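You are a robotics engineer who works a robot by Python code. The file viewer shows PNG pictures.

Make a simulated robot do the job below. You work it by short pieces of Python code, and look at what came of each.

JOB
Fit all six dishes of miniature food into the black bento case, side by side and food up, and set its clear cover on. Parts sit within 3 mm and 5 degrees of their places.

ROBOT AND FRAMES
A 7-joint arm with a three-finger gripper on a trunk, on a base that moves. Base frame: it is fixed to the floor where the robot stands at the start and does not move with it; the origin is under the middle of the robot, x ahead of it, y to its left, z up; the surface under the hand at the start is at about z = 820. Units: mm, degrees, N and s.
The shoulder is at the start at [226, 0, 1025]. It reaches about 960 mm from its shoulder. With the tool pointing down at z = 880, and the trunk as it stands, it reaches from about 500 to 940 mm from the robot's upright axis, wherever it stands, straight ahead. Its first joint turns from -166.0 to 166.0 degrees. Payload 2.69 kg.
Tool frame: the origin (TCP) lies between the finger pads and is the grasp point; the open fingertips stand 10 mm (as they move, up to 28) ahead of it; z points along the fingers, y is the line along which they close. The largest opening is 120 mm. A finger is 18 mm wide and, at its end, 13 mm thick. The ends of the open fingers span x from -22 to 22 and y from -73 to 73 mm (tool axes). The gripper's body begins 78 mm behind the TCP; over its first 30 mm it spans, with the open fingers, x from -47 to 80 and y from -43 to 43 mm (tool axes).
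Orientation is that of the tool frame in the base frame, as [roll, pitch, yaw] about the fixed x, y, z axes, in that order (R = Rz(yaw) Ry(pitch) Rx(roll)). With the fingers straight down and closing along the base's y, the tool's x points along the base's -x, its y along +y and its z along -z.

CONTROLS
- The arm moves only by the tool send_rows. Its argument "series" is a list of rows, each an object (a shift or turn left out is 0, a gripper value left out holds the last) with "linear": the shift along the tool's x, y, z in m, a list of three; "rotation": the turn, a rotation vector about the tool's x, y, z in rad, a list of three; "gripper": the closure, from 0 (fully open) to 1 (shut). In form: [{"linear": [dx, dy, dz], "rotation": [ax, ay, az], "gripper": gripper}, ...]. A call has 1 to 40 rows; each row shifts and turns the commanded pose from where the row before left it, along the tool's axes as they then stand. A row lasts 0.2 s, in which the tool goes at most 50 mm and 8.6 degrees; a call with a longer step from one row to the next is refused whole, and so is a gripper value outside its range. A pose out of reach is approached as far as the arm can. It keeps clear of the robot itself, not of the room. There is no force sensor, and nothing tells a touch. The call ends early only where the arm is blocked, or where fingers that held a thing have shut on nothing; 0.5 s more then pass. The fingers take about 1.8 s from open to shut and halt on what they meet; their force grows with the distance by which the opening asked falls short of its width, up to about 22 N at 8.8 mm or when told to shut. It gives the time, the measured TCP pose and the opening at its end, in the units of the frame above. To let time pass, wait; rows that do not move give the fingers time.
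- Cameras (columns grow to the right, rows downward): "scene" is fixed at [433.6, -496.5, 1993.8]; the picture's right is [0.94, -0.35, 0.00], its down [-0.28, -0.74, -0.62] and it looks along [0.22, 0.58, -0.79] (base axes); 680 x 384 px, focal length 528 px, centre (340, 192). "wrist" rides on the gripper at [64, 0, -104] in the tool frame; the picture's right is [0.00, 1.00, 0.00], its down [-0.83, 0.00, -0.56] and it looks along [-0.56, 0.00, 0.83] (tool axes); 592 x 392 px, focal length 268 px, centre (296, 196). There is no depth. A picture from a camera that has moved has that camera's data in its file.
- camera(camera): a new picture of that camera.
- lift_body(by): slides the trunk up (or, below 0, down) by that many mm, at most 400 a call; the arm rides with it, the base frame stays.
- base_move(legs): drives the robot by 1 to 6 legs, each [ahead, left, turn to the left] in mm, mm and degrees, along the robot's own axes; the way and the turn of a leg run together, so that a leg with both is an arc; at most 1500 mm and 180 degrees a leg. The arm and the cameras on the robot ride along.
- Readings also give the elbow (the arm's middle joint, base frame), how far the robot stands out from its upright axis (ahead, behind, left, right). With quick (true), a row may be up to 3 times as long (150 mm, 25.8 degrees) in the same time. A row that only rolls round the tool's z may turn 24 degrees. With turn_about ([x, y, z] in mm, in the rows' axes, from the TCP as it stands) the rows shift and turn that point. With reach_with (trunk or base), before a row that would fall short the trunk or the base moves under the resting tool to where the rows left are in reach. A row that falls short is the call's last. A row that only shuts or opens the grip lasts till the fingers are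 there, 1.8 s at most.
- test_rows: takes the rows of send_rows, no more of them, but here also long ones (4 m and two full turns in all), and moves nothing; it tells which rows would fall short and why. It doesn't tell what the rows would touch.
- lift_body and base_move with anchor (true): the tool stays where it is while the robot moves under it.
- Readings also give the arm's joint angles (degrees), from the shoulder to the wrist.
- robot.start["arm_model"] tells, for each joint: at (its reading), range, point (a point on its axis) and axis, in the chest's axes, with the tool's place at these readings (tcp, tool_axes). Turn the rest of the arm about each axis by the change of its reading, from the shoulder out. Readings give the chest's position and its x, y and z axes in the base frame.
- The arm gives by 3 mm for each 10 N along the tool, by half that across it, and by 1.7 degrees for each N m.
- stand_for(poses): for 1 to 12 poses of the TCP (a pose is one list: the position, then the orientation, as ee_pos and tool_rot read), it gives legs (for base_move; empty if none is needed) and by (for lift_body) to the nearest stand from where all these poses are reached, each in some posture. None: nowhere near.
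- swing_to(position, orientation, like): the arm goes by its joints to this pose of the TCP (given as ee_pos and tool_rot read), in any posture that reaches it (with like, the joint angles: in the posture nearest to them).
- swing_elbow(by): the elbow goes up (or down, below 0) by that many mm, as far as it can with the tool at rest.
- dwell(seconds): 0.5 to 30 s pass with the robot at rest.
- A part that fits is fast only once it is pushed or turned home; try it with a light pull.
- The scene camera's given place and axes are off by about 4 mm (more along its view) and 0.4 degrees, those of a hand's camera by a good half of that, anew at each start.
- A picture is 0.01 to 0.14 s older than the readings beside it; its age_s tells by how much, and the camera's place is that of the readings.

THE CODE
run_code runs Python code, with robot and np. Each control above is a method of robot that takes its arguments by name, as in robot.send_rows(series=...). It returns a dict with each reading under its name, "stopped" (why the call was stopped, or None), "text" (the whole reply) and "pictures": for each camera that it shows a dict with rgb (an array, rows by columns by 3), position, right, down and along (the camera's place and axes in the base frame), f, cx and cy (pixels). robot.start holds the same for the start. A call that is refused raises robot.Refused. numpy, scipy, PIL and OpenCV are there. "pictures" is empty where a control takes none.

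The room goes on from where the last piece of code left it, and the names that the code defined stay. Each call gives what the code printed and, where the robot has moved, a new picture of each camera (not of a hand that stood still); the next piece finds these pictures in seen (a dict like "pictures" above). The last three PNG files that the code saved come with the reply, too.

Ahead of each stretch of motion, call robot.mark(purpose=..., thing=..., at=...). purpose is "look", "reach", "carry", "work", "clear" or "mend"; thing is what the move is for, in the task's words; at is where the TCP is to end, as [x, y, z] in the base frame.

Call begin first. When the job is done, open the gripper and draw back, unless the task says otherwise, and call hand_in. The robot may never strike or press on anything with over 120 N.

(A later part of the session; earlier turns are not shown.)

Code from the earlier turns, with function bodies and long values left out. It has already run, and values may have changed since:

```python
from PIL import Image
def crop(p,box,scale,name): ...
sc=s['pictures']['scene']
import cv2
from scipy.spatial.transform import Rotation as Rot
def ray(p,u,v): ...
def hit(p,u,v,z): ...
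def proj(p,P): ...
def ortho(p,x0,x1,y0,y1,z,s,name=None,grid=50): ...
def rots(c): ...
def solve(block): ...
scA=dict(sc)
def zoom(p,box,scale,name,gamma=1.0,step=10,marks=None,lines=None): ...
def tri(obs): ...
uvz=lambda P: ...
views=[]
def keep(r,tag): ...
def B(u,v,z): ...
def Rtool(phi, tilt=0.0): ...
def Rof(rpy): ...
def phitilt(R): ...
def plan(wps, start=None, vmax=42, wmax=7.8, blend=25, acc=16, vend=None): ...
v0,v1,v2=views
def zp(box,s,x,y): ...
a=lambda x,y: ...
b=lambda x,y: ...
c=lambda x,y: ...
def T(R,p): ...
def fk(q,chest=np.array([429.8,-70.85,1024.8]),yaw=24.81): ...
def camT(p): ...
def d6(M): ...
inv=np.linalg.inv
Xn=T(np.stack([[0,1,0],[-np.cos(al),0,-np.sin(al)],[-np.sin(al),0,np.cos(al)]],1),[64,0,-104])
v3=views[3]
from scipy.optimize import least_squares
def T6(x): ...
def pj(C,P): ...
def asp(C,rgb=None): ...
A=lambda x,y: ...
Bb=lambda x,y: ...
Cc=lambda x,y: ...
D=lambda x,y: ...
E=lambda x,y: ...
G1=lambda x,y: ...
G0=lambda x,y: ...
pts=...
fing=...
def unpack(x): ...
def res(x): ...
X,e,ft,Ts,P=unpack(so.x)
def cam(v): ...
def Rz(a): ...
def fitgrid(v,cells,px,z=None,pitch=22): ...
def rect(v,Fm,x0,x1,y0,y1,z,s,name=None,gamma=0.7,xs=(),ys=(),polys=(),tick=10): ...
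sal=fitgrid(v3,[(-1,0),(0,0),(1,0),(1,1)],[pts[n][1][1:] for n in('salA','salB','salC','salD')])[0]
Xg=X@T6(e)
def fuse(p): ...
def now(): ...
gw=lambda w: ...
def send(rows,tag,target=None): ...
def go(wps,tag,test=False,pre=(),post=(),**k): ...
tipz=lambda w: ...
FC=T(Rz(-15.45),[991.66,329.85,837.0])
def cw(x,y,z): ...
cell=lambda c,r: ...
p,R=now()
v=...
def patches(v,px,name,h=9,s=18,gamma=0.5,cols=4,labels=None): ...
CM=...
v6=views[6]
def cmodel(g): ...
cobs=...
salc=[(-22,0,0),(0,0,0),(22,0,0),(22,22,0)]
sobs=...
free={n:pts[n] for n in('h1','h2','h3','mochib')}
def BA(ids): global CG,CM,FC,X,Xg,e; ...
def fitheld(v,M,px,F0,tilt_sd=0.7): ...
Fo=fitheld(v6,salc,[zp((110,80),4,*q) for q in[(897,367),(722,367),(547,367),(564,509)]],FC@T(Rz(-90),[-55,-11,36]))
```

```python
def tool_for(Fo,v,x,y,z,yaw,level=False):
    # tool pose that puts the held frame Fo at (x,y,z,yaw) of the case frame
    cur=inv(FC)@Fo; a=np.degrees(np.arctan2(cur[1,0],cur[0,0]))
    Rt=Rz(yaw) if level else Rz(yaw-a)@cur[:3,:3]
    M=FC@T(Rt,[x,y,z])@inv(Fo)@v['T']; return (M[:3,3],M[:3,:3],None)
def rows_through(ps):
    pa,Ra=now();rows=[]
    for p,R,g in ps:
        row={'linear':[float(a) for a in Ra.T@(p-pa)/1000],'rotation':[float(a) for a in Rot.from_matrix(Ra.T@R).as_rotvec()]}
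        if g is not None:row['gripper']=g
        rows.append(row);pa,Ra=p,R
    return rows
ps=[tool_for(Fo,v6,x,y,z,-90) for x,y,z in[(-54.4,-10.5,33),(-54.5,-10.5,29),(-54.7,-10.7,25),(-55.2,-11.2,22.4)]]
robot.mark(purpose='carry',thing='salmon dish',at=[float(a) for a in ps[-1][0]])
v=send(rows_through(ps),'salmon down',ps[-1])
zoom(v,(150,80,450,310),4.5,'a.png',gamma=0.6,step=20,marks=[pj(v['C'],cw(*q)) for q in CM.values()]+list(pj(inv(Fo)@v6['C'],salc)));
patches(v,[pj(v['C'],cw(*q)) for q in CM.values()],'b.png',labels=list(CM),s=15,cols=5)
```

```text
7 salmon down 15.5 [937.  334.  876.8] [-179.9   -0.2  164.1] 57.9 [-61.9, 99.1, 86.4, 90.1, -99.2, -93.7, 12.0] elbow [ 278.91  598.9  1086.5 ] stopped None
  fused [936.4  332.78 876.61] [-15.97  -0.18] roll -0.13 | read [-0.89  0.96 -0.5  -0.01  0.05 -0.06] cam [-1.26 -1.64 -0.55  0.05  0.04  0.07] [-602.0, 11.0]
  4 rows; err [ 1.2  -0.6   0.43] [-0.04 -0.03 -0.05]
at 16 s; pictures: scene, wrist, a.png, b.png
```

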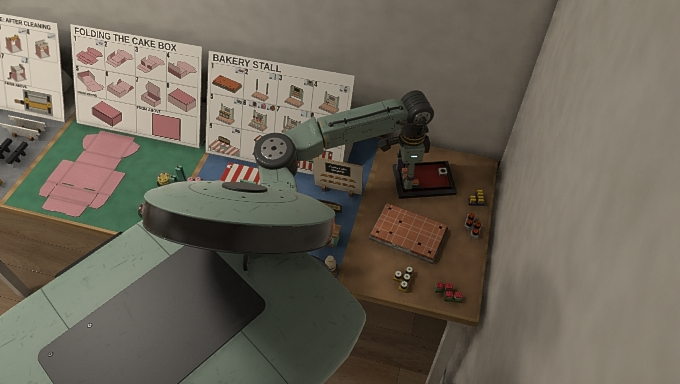

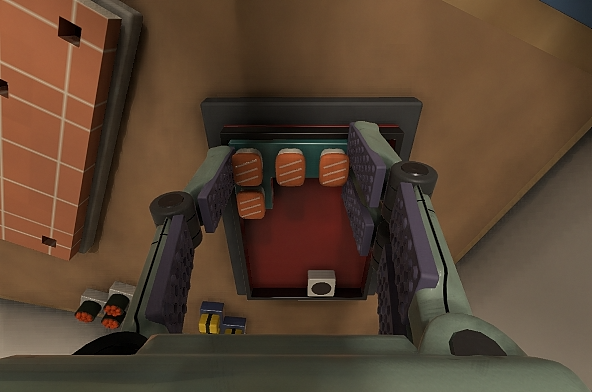

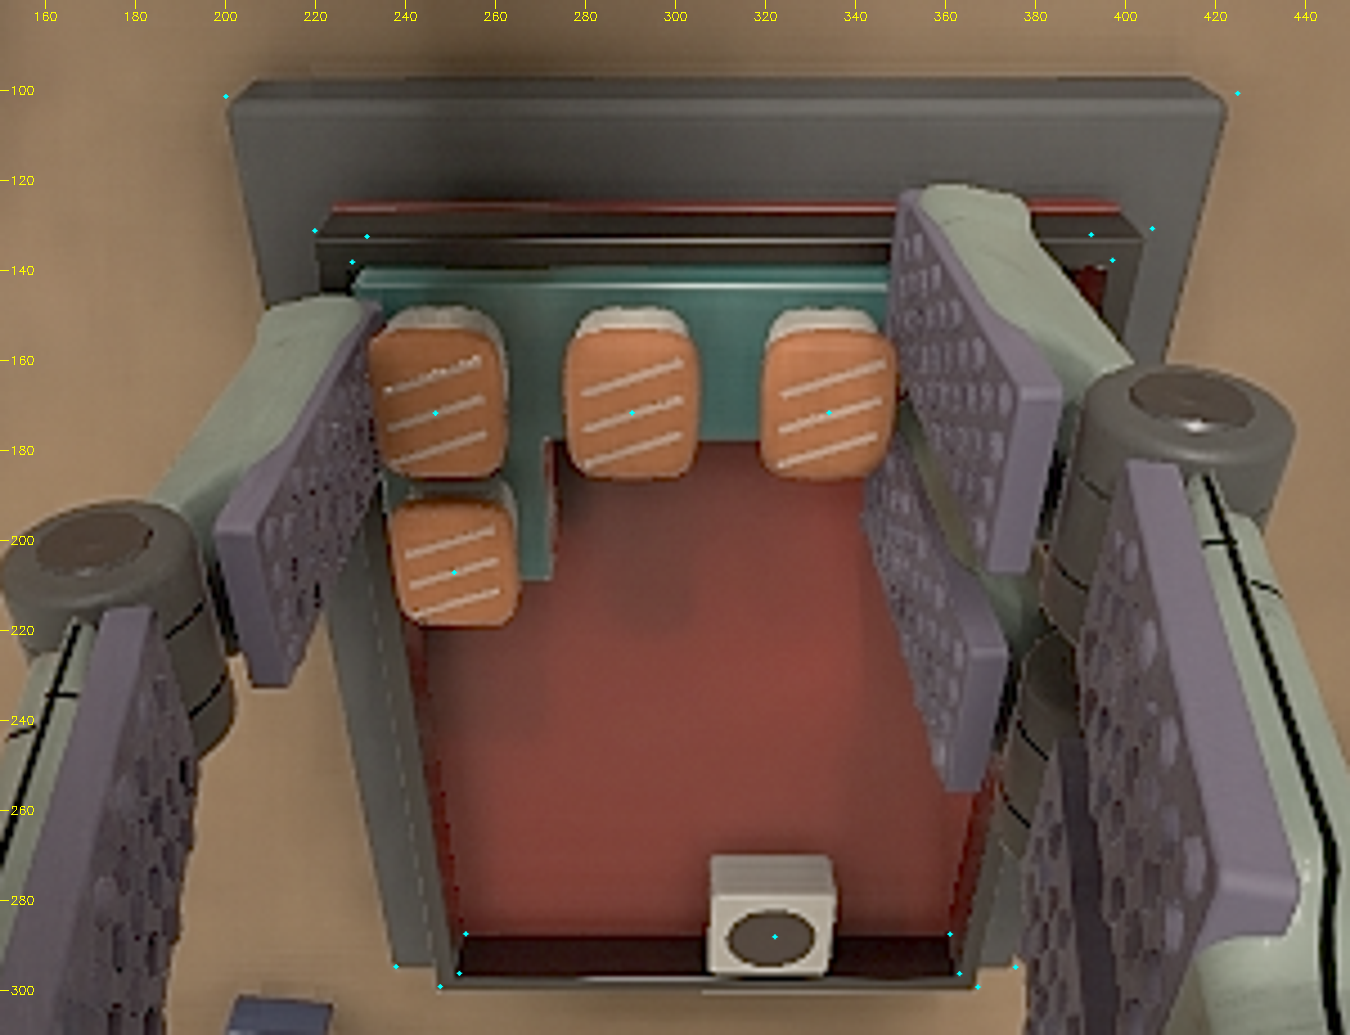

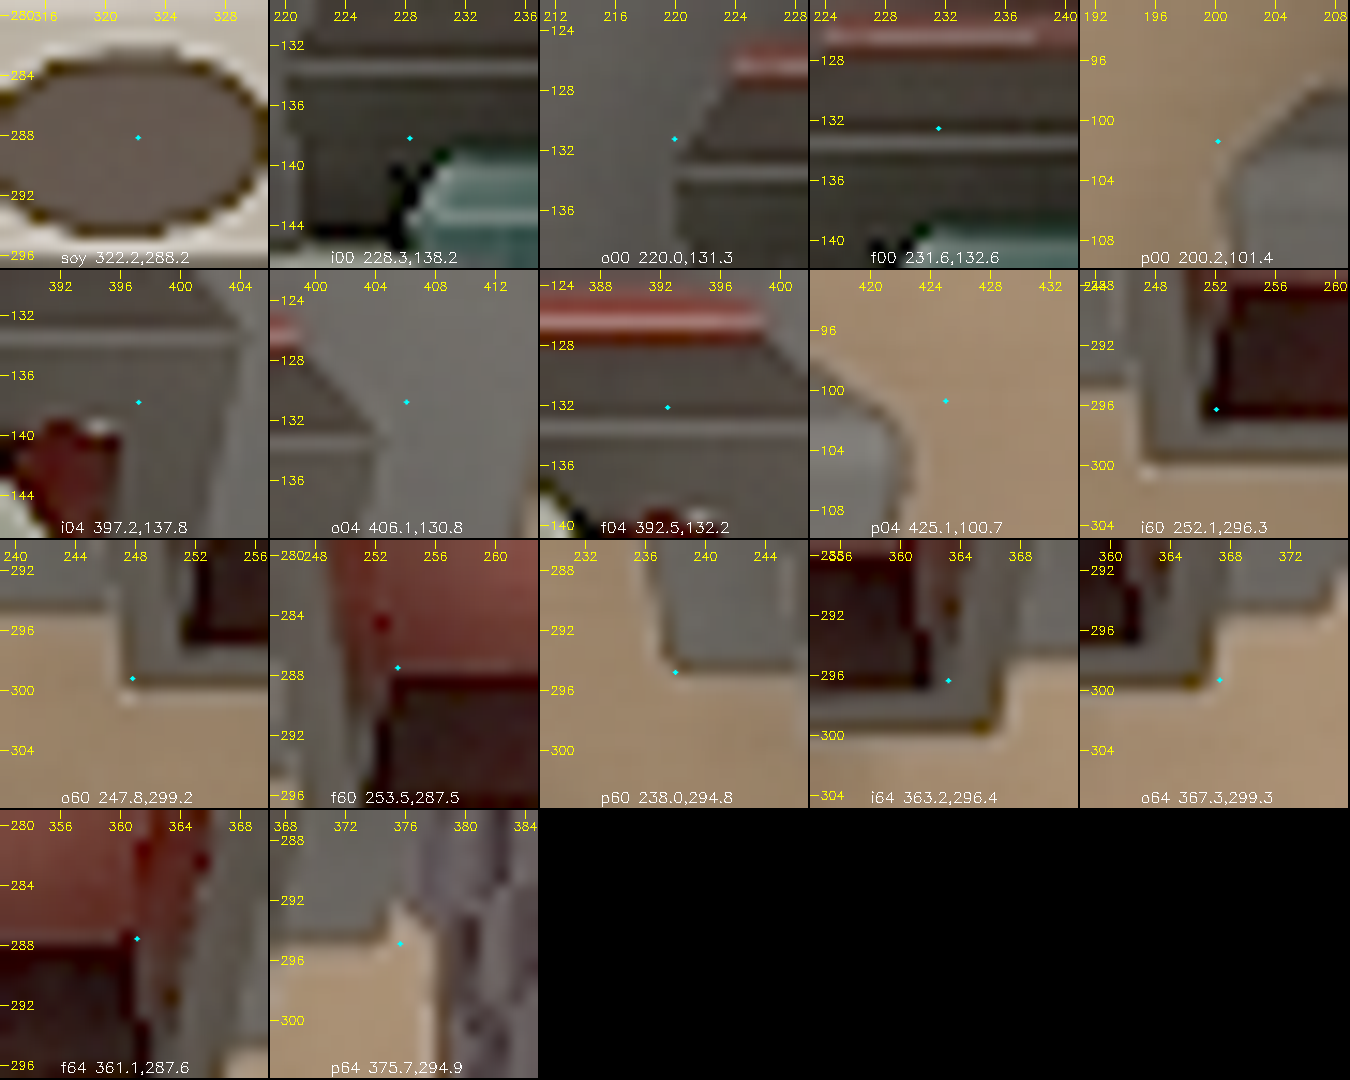

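```python
from scipy.ndimage import map_coordinates,gaussian_filter
def boxpts(x0,x1,y0,y1,z0,z1): return np.array([(x,y,z) for x in(x0,x1) for y in(y0,y1) for z in(z0,z1)],float)
def hullmask(m,uv): cv2.fillConvexPoly(m,cv2.convexHull(np.round(uv-.5).astype('int32')),1)
def handmask(v):
    m=np.zeros((392,592),'uint8');w=v['w']/2;tz=tipz(v['w']);m[328:]=1
    for sg,xs in((-1,[(-10,10)]),(1,[(-23,23)])):
        for a,b in xs:
            hullmask(m,pj(X,boxpts(a,b,sg*w,sg*(w+14),tz-45,tz)))
            hullmask(m,pj(X,boxpts(a-1,b+1,sg*(w+2),sg*(w+20),tz-56,tz-36)))
            hullmask(m,pj(X,np.r_[boxpts(a,b,sg*(w),sg*(w+19),tz-50,tz-45),boxpts(a,b,sg*10,sg*40,-85,-80)]))
    return m
def dishmask(m,v,Fo,cells,top=22):
    # Fo: frame at the food's top
    for x,y,_ in cells:
        hullmask(m,pj(inv(Fo)@v['C'],boxpts(x-10.5,x+10.5,y-10.5,y+10.5,-top,-top+10)))
        hullmask(m,pj(inv(Fo)@v['C'],boxpts(x-9.5,x+9.5,y-9.5,y+9.5,-top+9,0)))
    return m
def seg(a,b,step=2.5,w=1.):
    a=np.array(a,float);b=np.array(b,float);n=max(2,int(np.linalg.norm(b-a)/step));t=(b-a)/np.linalg.norm(b-a)
    return [(a+(b-a)*(i+.5)/n,t,w) for i in range(n)]
def circ(c,r,n=24,w=1.): return [(np.array(c)+r*np.array([np.cos(a),np.sin(a),0]),np.array([-np.sin(a),np.cos(a),0]),w) for a in np.arange(n)*2*np.pi/n]
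def edgefit(v,F0,S,mask,sd,rng=(4,2.5,1.5,1.5),name=None,box=None,scale=4,thr=2.5,gamma=0.55):
    img=gaussian_filter(255*(np.asarray(v['rgb'])/255)**0.8,(0.6,0.6,0));mask=cv2.dilate(mask,np.ones((5,5),'uint8'))
    P=np.array([q[0] for q in S]);Tn=np.array([q[1] for q in S]);W=np.array([q[2] for q in S]);x=np.zeros(6)
    for rg in rng:
        C=inv(F0@T6(x))@v['C'];uv=pj(C,P);t=pj(C,P+Tn*.5)-uv;t/=np.linalg.norm(t,axis=1)[:,None];n=np.c_[-t[:,1],t[:,0]]
        ok=(uv[:,0]>5)&(uv[:,0]<587)&(uv[:,1]>4)&(uv[:,1]<387);ii=np.clip(uv.astype(int),0,[591,391]);ok&=mask[ii[:,1],ii[:,0]]==0
        d=np.arange(-rg-.5,rg+.51,.1);prof=0
        for k in(-1.5,-.5,.5,1.5):
            q=uv[:,None]+n[:,None]*d[None,:,None]+k*t[:,None]-.5
            prof=prof+np.stack([map_coordinates(img[...,c],[q[...,1],q[...,0]],order=3,mode='nearest') for c in range(3)],-1)/4
        g=np.linalg.norm(prof[:,10:]-prof[:,:-10],axis=-1);j=g.argmax(1);off=d[5:-5][j];ok&=(g.max(1)>thr)&(j>0)&(j<g.shape[1]-1)
        tgt=uv+n*off[:,None]
        f=lambda x:np.r_[(((pj(inv(F0@T6(x))@v['C'],P)-tgt)*n).sum(1)*W)[ok]/0.5,x/np.array(sd)*2]
        x=least_squares(f,x,loss='soft_l1').x
    r=f(x)[:-6]*.5;print('  edgefit',x,'n',ok.sum(),'med|r| %.2f'%np.median(abs(r)))
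    Fo=F0@T6(x)
    if name:
        uv=pj(inv(Fo)@v['C'],P[ok]);box=box or (max(0,int(uv[:,0].min())-15),max(0,int(uv[:,1].min())-15),min(592,int(uv[:,0].max())+15),min(392,int(uv[:,1].max())+15))
        zoom(v,box,min(1400/(box[2]-box[0]),1100/(box[3]-box[1])),name,gamma=gamma,step=20,marks=uv)
    return Fo
def case_edges(v):
    c=(inv(FC)@v['C'])[:3,3];S=[]
    for a,b in(('00','60'),('60','64'),('64','04'),('04','00')):
        S+=seg(CM['i'+a],CM['i'+b])
        mid=(np.array(CM['i'+a])+CM['i'+b])/2;nrm=np.r_[mid[:2],0]/np.linalg.norm(mid[:2])
        if (c-mid)@nrm<-40: S+=seg(CM['f'+a],CM['f'+b])[2:-2]
    S=[q for q in S if not(q[0][0]>60 and -6<q[0][1]<28)]
    return S+circ(CM['soy'],7.4,32)
def loc(v,objs=(),name=None):
    m=handmask(v)
    for Fo,cells in list(objs)+list(placed.values()):dishmask(m,v,Fo,cells)
    Fn=edgefit(v,FC,case_edges(v),m,[1.2,1.2,1.0,.08,.08,.2],name=name)
    v['C']=FC@inv(Fn)@v['C'];v['T']=v['C']@inv(X);print('  tcp',v['T'][:3,3])
placed={}
inhand=inv(v6['T'])@Fo
t6=dict(v6);loc(t6,[(Fo,salc)],'b.png')
v7=views[7];loc(v7,[(v7['T']@inhand,salc)],'a.png')
print(d6(inv(FC)@v7['T']@inhand@T(Rz(90),[0,0,0])))
rect(v7,FC,-80,10,-55,55,8.5,10,'c.png',gamma=0.5,xs=(-66,-44,-22),ys=(-44,-22,22,44));
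```

```text
edgefit [-0.07 -0.32  0.17  0.    0.02  0.04] n 117 med|r| 0.21
  tcp [936.84 334.26 889.18]
  edgefit [-0.03 -0.7   0.56 -0.   -0.    0.02] n 92 med|r| 0.10
  tcp [936.62 333.47 876.05]
[-53.84 -10.74  22.27   0.05  -0.06  -0.07]
at 16 s; pictures: b.png, a.png, c.png
```

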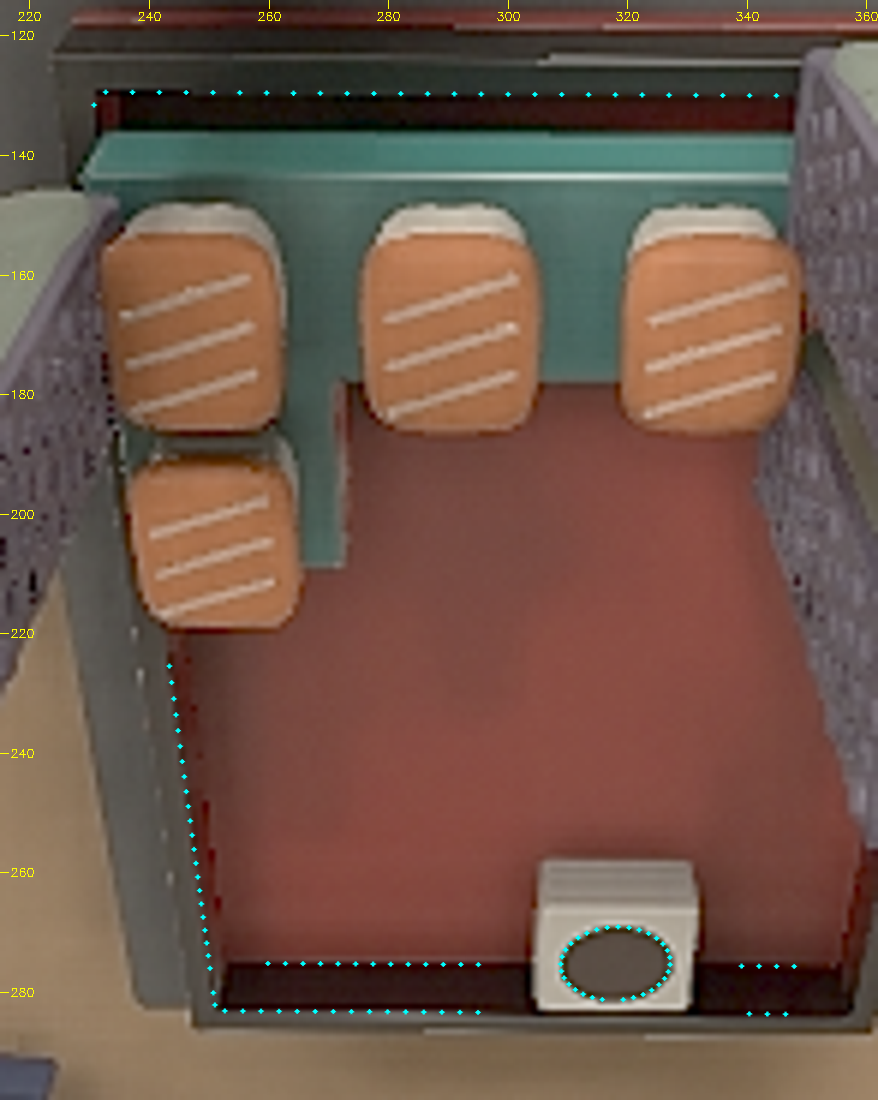

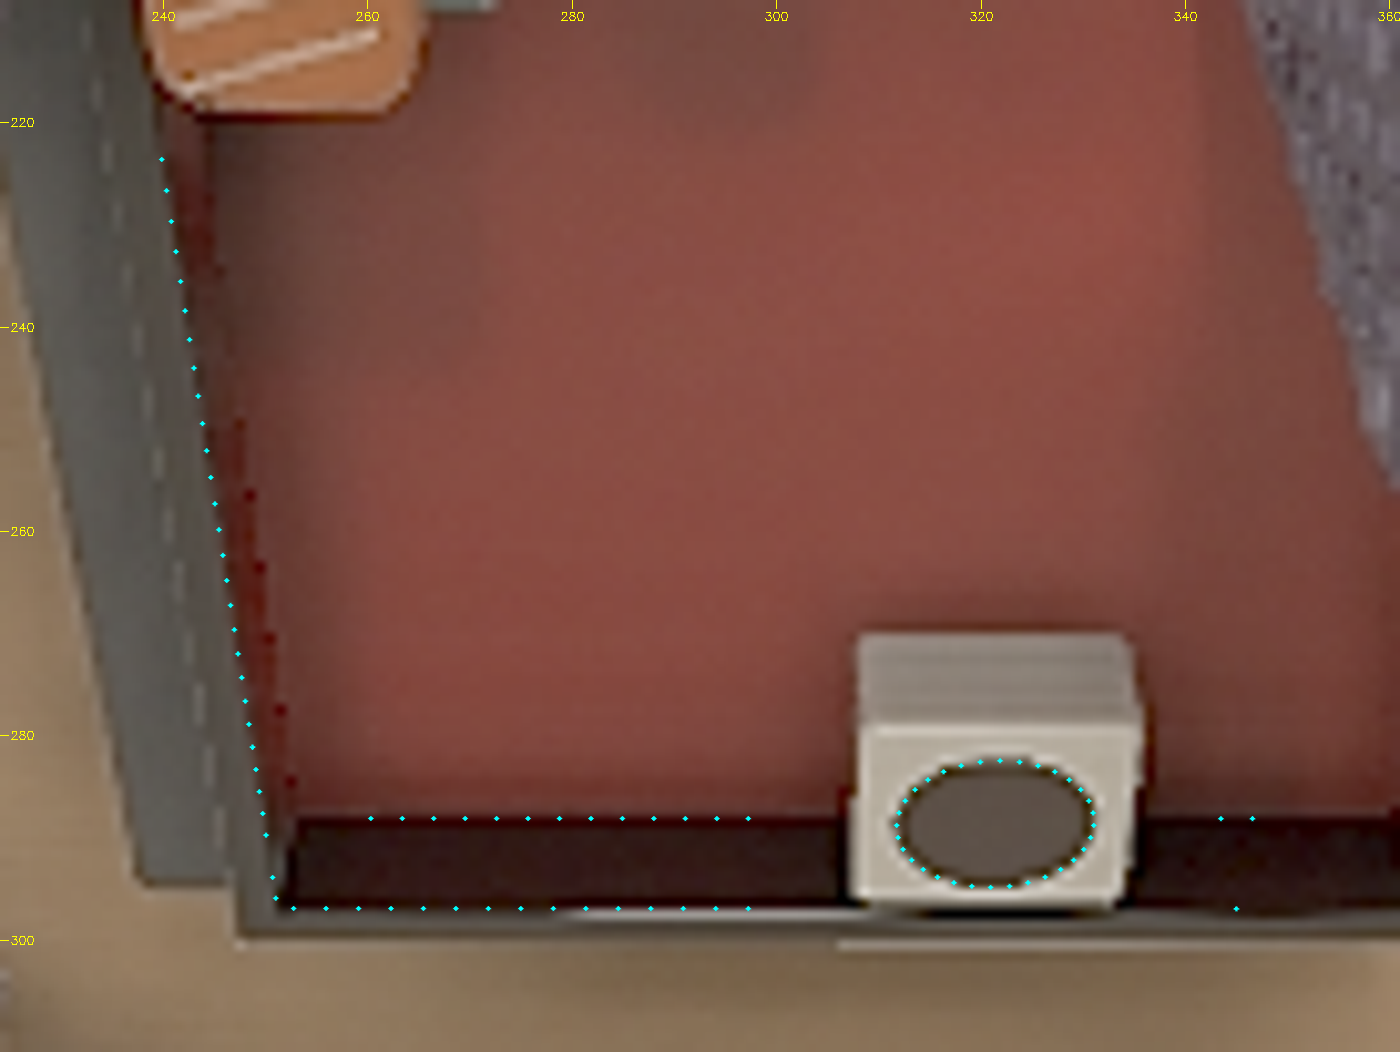

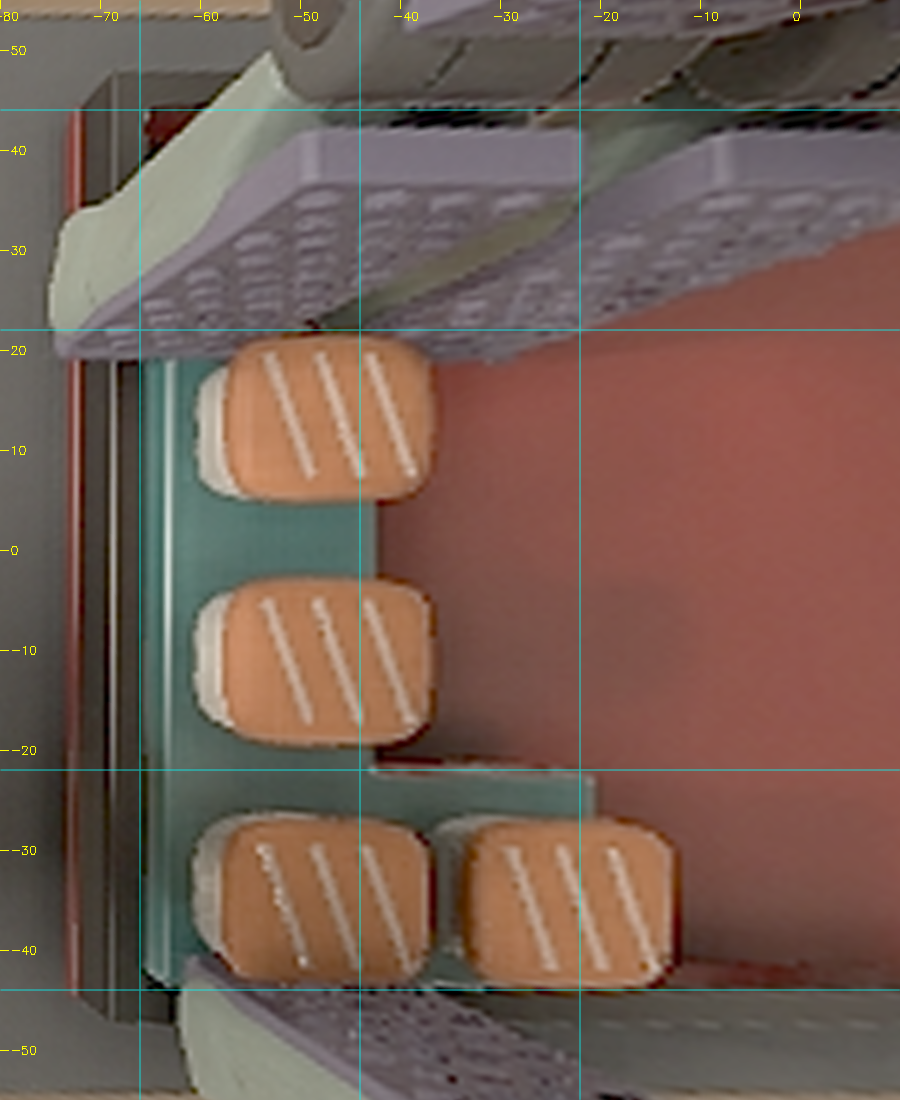

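```python
def pnp(v,ob):
    P=np.array([CM[k] for k in ob]);px=np.array(list(ob.values()));C0=v['T0']@X
    so=least_squares(lambda x:np.r_[((pj(inv(FC@T6(x))@C0,P)-px)/.35).ravel(),x/[1.2,1.2,1,.08,.08,.2]],np.zeros(6))
    v['C']=FC@inv(FC@T6(so.x))@C0;v['T']=v['C']@inv(X);print(so.x,so.fun[:-6]*.35,v['T'][:3,3])
pnp(v7,dict(i00=(228,139.3),i04=(396.2,139.3),o00=(219.8,132.8),o04=(404.3,132.8),i60=(251.2,297),i64=(362.1,297),o60=(247,300),o64=(366.5,299.8),f60=(253,288),f64=(360.6,288),soy=(321.3,288.6)))
print(d6(inv(FC)@v7['T']@inhand@T(Rz(90),[0,0,0])))
def scan(v,a,b,axis,lo,hi,Fm=None):
    Fm=FC if Fm is None else Fm
    img=gaussian_filter(255*(np.asarray(v['rgb'])/255)**0.8,(0.6,0.6,0));d=np.arange(lo,hi,.05);P=np.linspace(a,b,40)[:,None]+d[None,:,None]*np.eye(3)[axis]
    q=pj(inv(Fm)@v['C'],P)-.5;pr=np.stack([map_coordinates(img[...,c],[q[...,1],q[...,0]],order=3,mode='nearest') for c in range(3)],-1).mean(0)
    g=np.linalg.norm(pr[10:]-pr[:-10],axis=-1);return round(a[axis]+d[5:-5][g.argmax()],2)
for vv in(v6,v7):
    print('bottom z',scan(vv,(-81.5,-40,-18),(-81.5,40,-18),2,-6,6),'sides',scan(vv,(-75,-59.5,-4.4),(-55,-59.5,-4.4),1,-3,3),scan(vv,(-75,59.5,-4.4),(-55,59.5,-4.4),1,-3,3),'far',scan(vv,(81.5,-58,-4.4),(81.5,-54,-4.4),0,-3,3),'rim far',scan(vv,(70,-40,8.3),(70,40,8.3),0,-2,3))
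print(scan(v2,(-81.5,-40,-4.4),(-81.5,40,-4.4),0,-3,3),scan(v2,(81.5,-40,-4.4),(81.5,40,-4.4),0,-3,3),scan(v2,(-70,59.5,-4.4),(0,59.5,-4.4),1,-3,3),scan(v2,(-70,-59.5,-17),(70,-59.5,-17),1,-3,3))
for vv in(v3,views[4]):print(scan(vv,(-81.5,40,-4.4),(-81.5,55,-4.4),0,-3,3),scan(vv,(-75,59.5,-4.4),(-45,59.5,-4.4),1,-3,3))
```

```text
[ 0.93 -0.5  -0.22 -0.02 -0.03 -0.09] [-0.08  0.3  -0.25  0.14 -0.18 -0.11  0.45 -0.3   0.28 -0.21  0.16 -0.05  0.23 -0.28 -0.17  0.1  -0.09  0.03 -0.4   0.18  0.08  0.16] [935.65 333.4  876.86]
[-54.77 -11.07  23.08   0.06  -0.03   0.04]
bottom z -16.6 sides -59.75 59.7 far 82.0 rim far 70.4
bottom z -17.1 sides -59.65 59.55 far 81.2 rim far 70.0
-82.15 81.6 59.95 -60.2
-82.6 59.9
-82.85 59.95
at 16 s; pictures: none, as the robot has not moved
```

```python
def case_edges(v):
    c=(inv(FC)@v['C'])[:3,3];S=[];S2=[]
    for a,b in(('00','60'),('60','64'),('64','04'),('04','00')):
        S+=seg(CM['i'+a],CM['i'+b])
        mid=(np.array(CM['i'+a])+CM['i'+b])/2;nrm=np.r_[mid[:2],0]/np.linalg.norm(mid[:2])
        if (c-mid)@nrm<-40: S+=seg(CM['f'+a],CM['f'+b])[2:-2]
        z=-17.5 if (c-mid)@nrm>16 else -4.4
        S2+=seg(np.r_[np.sign(CM['i'+a][:2])*[81.9,59.85],z],np.r_[np.sign(CM['i'+b][:2])*[81.9,59.85],z],w=0.8)[1:-1]
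    S=[q for q in S if not(q[0][0]>60 and -6<q[0][1]<28)]
    m=np.zeros((392,592),'uint8');hullmask(m,pj(inv(FC)@v['C'],boxpts(-71,71,-49,49,-4,9)));m=cv2.dilate(m,np.ones((3,3),'uint8'))
    ii=np.clip(pj(inv(FC)@v['C'],[q[0] for q in S2]).astype(int),0,[591,391])
    return S+circ(CM['soy'],7.4,32)+[q for q,(a,b) in zip(S2,ii) if not m[b,a]]
t7=dict(v7);loc(t7,[(v7['T']@inhand,salc)]);print(d6(inv(FC)@t7['T']@inhand@T(Rz(90),[0,0,0])))
ps=[tool_for(v7['T']@inhand,v7,-55.3,-11.3,22.0,-90)]
v=send(rows_through(ps)+[{},{'gripper':gw(66)}],'salmon released',ps[-1])
placed['salmon']=(FC@T(Rz(-90),[-55.2,-11.2,22]),salc)
loc(v,name='b.png')
rect(v,FC,-80,10,-55,55,8.5,10,'c.png',gamma=0.5,xs=(-66,-44,-22),ys=(-44,-22,22,44));
Hh=lambda x,y:zp((70,260),7.5,x,y)
print('egg',fitgrid(v6,[(-1,0),(0,0),(0,1)],[Hh(1043,405),Hh(1047,508),Hh(1214,520)],z=840.7))
print('egg free',fitgrid(v6,[(-1,0),(0,0),(0,1)],[Hh(1043,405),Hh(1047,508),Hh(1214,520)]))
for q in[(1002,223),(1162,232),(1165,337),(1319,346),(378,65),(175,116)]:P=hit(cam(v6),*Hh(*q),818.7);print(P,uvz(P))
for q in[(143,323),(355,278),(336,373)]:P=hit(cam(v6),*Hh(*q),840.7);print(P,uvz(P))
print('table edge',[uvz(hit(cam(v6),*Hh(*q),818.7)) for q in[(0,285),(970,472)]])
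zoom(v2,(0,0,100,170),7,'a.png',gamma=0.6);
```

```text
edgefit [ 0.58 -0.13 -0.39  0.02  0.    0.01] n 185 med|r| 0.23
  tcp [935.12 333.7  877.25]
[-55.36 -10.93  23.47   0.05  -0.03   0.03]
8 salmon released 16.4 [934.7 333.6 875.9] [-180.     0.   163.7] 66.4 [-62.2, 98.9, 86.3, 90.4, -99.1, -93.6, 12.4] elbow [ 275.52  598.8  1081.8 ] stopped None
  fused [934.82 333.19 875.63] [-16.33   0.01] roll -0.12 | read [-0.02  0.16 -0.54 -0.16  0.02 -0.07] cam [-0.69 -0.65 -0.42 -0.01  0.01 -0.07] [-602.0, 11.0]
  3 rows; err [-0.26 -0.13 -0.16] [-0.07 -0.21 -0.41]
  edgefit [ 1.51 -0.87 -0.58  0.02  0.01 -0.08] n 187 med|r| 0.24
  tcp [933.59 334.37 876.2 ]
egg (array([1100.85,  202.14,  840.7 ,  -24.01]), array([ 0.  ,  0.47,  0.03, -0.42, -0.04, -0.09,  0.  ]))
egg free (array([1097.1 ,  204.51,  843.24,  -24.3 ]), array([-0.05,  0.3 , -0.12, -0.37,  0.18,  0.05,  0.  ]))
[1070.52  203.39  818.7 ] [750.12 790.39 818.7 ]
[1077.87  223.39  818.7 ] [744.4 810.9 818.7]
[1099.45  214.4   818.7 ] [767.17 816.22 818.7 ]
[1107.05  234.63  818.7 ] [761.52 837.08 818.7 ]
[1021.69  141.3   818.7 ] [746.75 711.47 818.7 ]
[1023.2   110.15  818.7 ] [766.17 687.06 818.7 ]
[1035.79  112.07  840.7 ] [775.27 695.97 840.7 ]
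[1034.91  142.73  840.7 ] [756.64 720.34 840.7 ]
[1050.81  128.62  840.7 ] [777.79 718.18 840.7 ]
table edge [array([812.52, 662.87, 818.7 ]), array([810.41, 795.85, 818.7 ])]
at 16 s; pictures: scene, wrist, b.png, c.png, a.png
```

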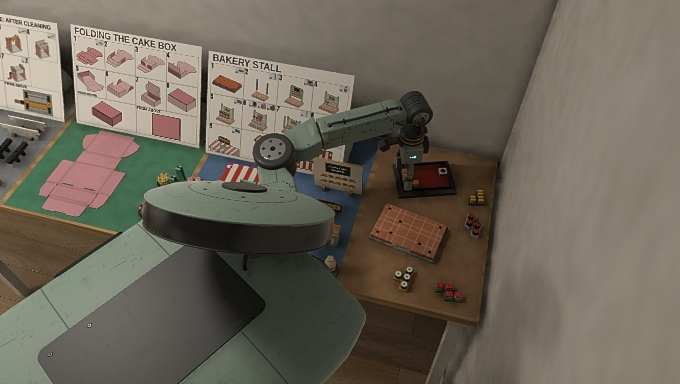

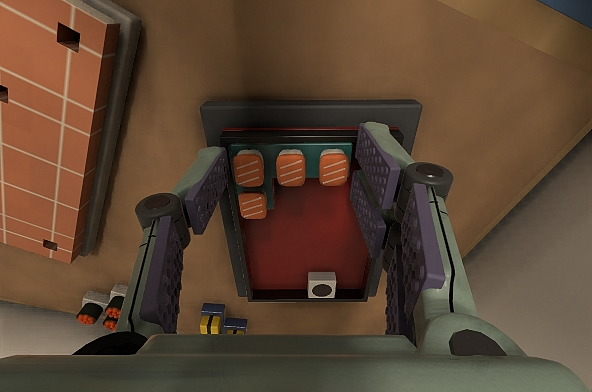

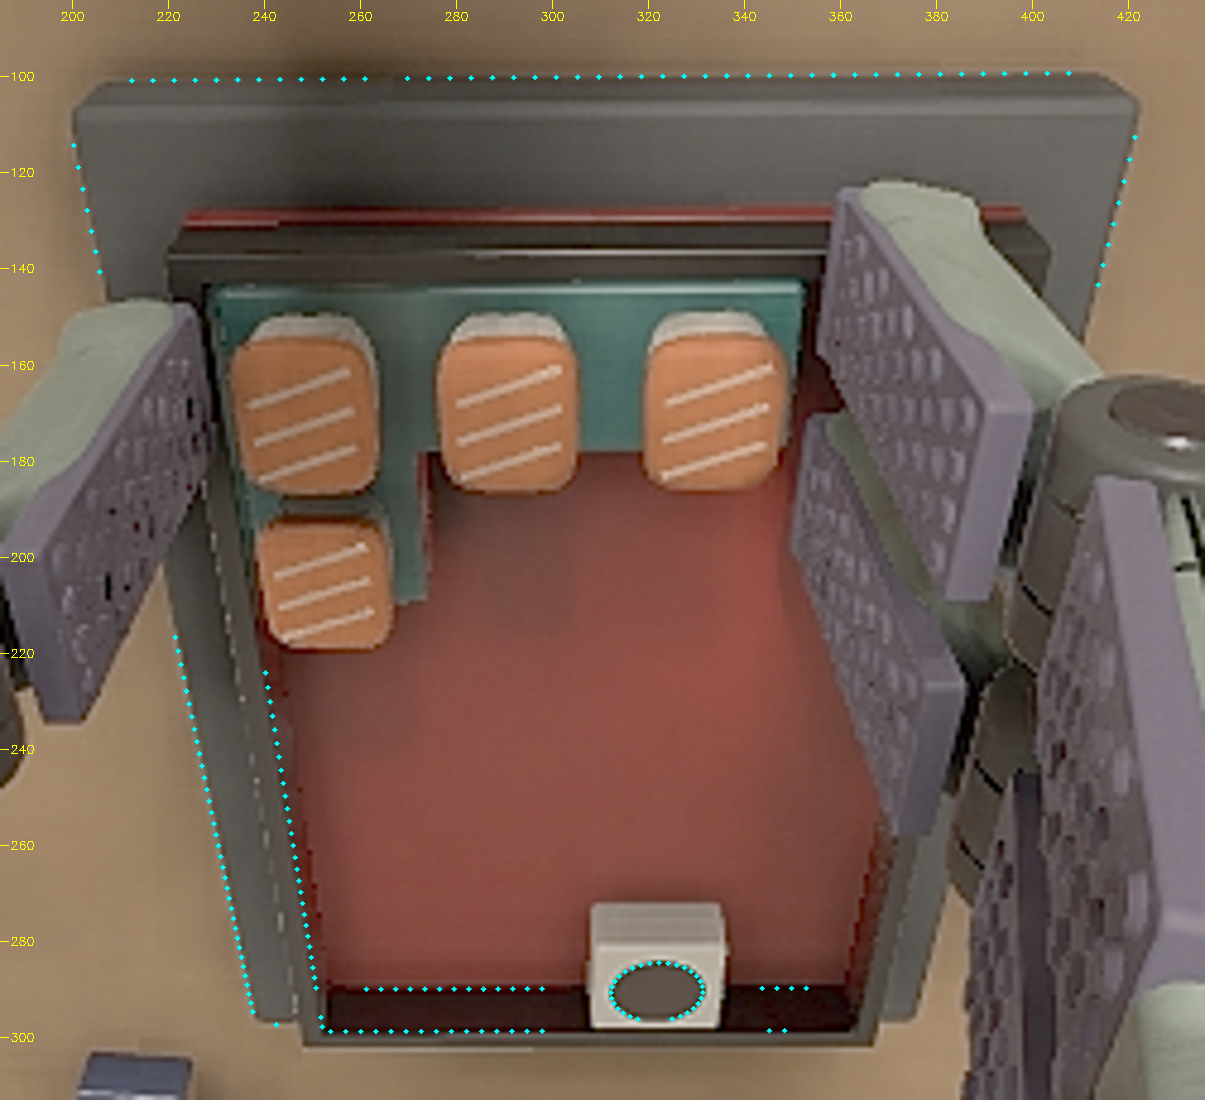

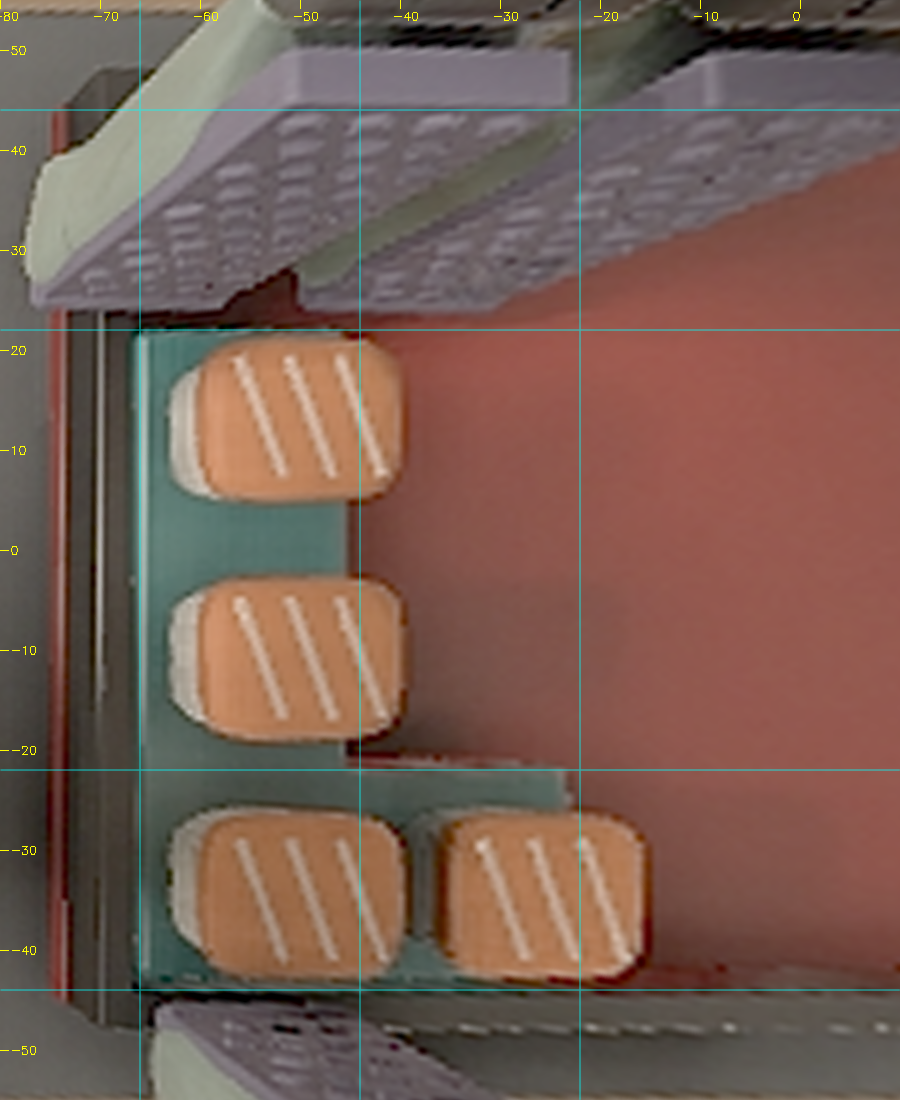

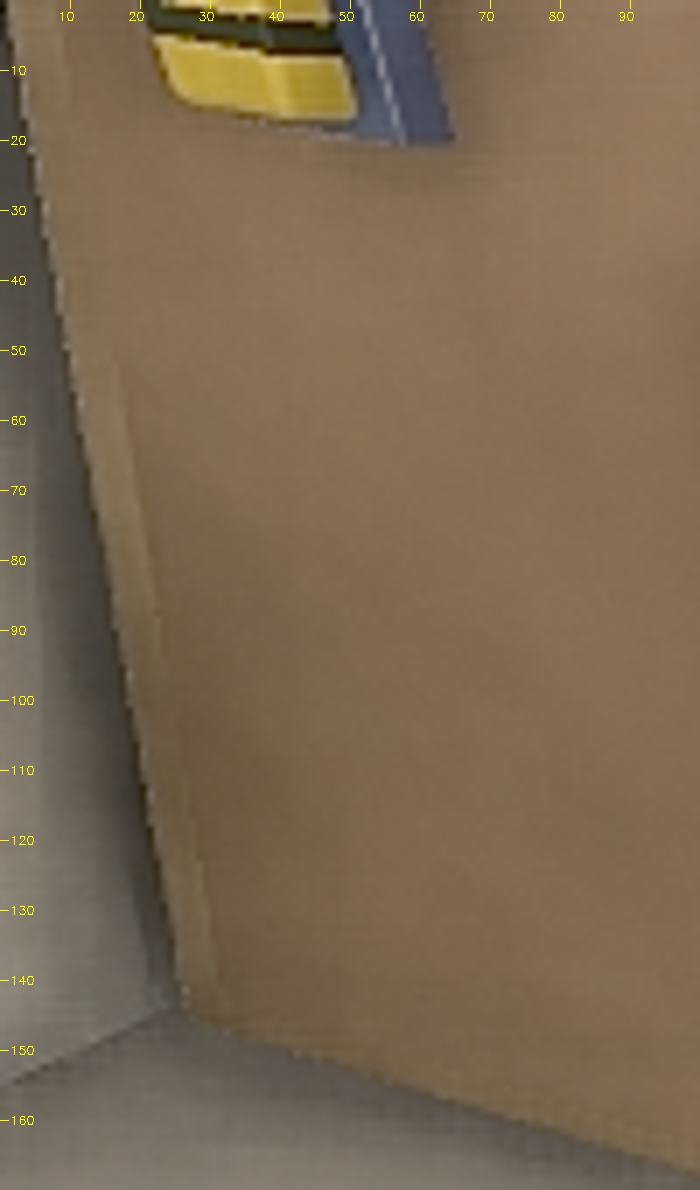

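```python
# calibrate the scene camera on points measured by the wrist camera
a6=lambda x,y:zp((340,130),6,x,y)
Fs=T(Rz(21.04),[885.57,432.15,840.9]);w_=lambda Fm,q:Fm[:3,:3]@np.array(q,float)+Fm[:3,3]
cor=[(cw(*CM['soy']),a6(619,243)),(w_(Fs,salc[0]),a6(182,205)),(w_(Fs,salc[1]),a6(214,181)),(w_(Fs,salc[2]),a6(246,158)),(w_(Fs,salc[3]),a6(215,135)),
 (cw(*CM['p04']),a6(317,204)),(cw(*CM['p64']),a6(649,185)),(np.array([436.03,489.38,837.5]),(220,188.8)),(np.array([553.64,404.9,837.1]),(120+742/5,130+346/5)),(np.array([604.11,472.52,837.5]),(120+795/5,130+234/5)),(np.array([384.4,546.7,840.5]),(198,178.5)),
 (np.array([1035.8,112.1,840.7]),zp((455,180),16,335,820)),(np.array([1034.9,142.7,840.7]),zp((455,180),16,236,675))]
def scam(x):
    C=camT(sc)@T6(x);return dict(position=C[:3,3],right=C[:3,0],down=C[:3,1],along=C[:3,2],f=527.5,cx=340.,cy=192.,rgb=scA['rgb'])
so=least_squares(lambda x:np.r_[np.concatenate([proj(scam(x),P)-q for P,q in cor])/.4,x/[4,4,8,.4,.4,.4]],np.zeros(6));print(so.x,so.fun*.4)
SC=scam(so.x)
def vline(obs):
    A_=[];b_=[]
    for p,u,v in obs:
        d=ray(p,u,v)[:2];n=np.array([-d[1],d[0]])/np.linalg.norm(d);A_.append(n);b_.append(n@p['position'][:2])
    return uvz(np.r_[np.linalg.lstsq(np.array(A_),np.array(b_),rcond=None)[0],0])
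print('wall corner',vline([(cam(v2),0,155.3),(cam(v2),22,145.4),(SC,1227/2.2,0),(SC,512,132)]))
print('table',[uvz(hit(SC,u/2.2,v_/2.2,818.7)) for u,v_ in [(1053,705),(1094,352)]],uvz(hit(cam(v2),26.5,145,818.7)),uvz(hit(cam(v2),2,0,818.7)))
print('baseboard',[uvz(hit(cam(v0),u/2.3,v_/2.3,0)) for u,v_ in [(0,121),(360,325)]])
for n,qs in {'egg':[zp((455,180),16,*q) for q in[(288,295),(415,295),(402,192)]],'ikura':[zp((455,180),16,*q) for q in[(268,562),(236,675),(368,708),(335,820)]],'tuna':[a6(600,928),a6(656,935),a6(657,982),a6(712,988)],'maki':[a6(350,862),a6(417,835),a6(401,879),a6(385,923)]}.items():
    print(n,[(hit(SC,*q,840.7)[:2],uvz(hit(SC,*q,840.7))[:2]) for q in qs])
T0=views[0]['T'];ln=[]
for z in(-78,-108,-140,-170,-235):
    ln.append(proj(SC,[w_(T0,q) for q in[(-40,-40,z),(40,-40,z),(40,40,z),(-40,40,z),(-40,-40,z)]]))
zoom(SC,(135,50,235,195),8,'a.png',lines=[ln[0],ln[2],ln[4]])
zoom(v0,(0,30,180,180),6,'b.png',gamma=0.8)
S8=dict(SC);S8['rgb']=seen['scene']['rgb'];T0=views[8]['T']
zoom(S8,(370,80,460,190),10,'c.png',gamma=.6,lines=[proj(SC,[w_(T0,q) for q in[(-40,-40,z),(40,-40,z),(40,40,z),(-40,40,z),(-40,-40,z)]]) for z in(-78,-235)]);
```

```text
[ 0.96 -1.36  2.82  0.09 -0.3  -0.11] [-0.32  0.22  0.11 -0.09  0.27  0.16  0.36  0.27  0.34 -0.05 -0.19  0.09 -0.41 -0.25 -0.08 -0.14  0.15  0.37  0.29  0.14 -0.51 -0.32 -0.07 -0.31  0.1  -0.11
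  0.1  -0.14  0.14  0.09 -0.3  -0.11]
wall corner [823.45 994.31   0.  ]
table [array([813.11, 456.55, 818.7 ]), array([810.37, 984.12, 818.7 ])] [811.5  985.63 818.7 ] [810.49 840.46 818.7 ]
baseboard [array([ 812.11, -337.36,    0.  ]), array([812.22, 277.97,   0.  ])]
egg [(array([1081.75,  209.8 ]), array([755.49, 802.15])), (array([1102.2,  202.2]), array([776.52, 807.92])), (array([1111.38,  222.84]), array([771.92, 830.04]))]
ikura [(array([1050.79,  161.04]), array([758.83, 744.48])), (array([1034.46,  142.47]), array([756.44, 719.87])), (array([1051.68,  128.97]), array([778.3 , 718.97])), (array([1035.5 ,  111.18]), array([775.56, 695.08]))]
tuna [(array([875.65,   3.32]), array([708.81, 514.16])), (array([895.51,  -7.44]), array([731.21, 517.03])), (array([886.04, -26.43]), array([734.62, 496.09])), (array([905.49, -36.48]), array([756.27, 499.29]))]
maki [(array([792.86,  66.53]), array([604.69, 517.12])), (array([824.16,  68.49]), array([628.95, 536.98])), (array([809.26,  51.98]), array([626.5 , 514.89])), (array([794.65,  35.8 ]), array([624.09, 493.21]))]
at 16 s; pictures: a.png, b.png, c.png
```

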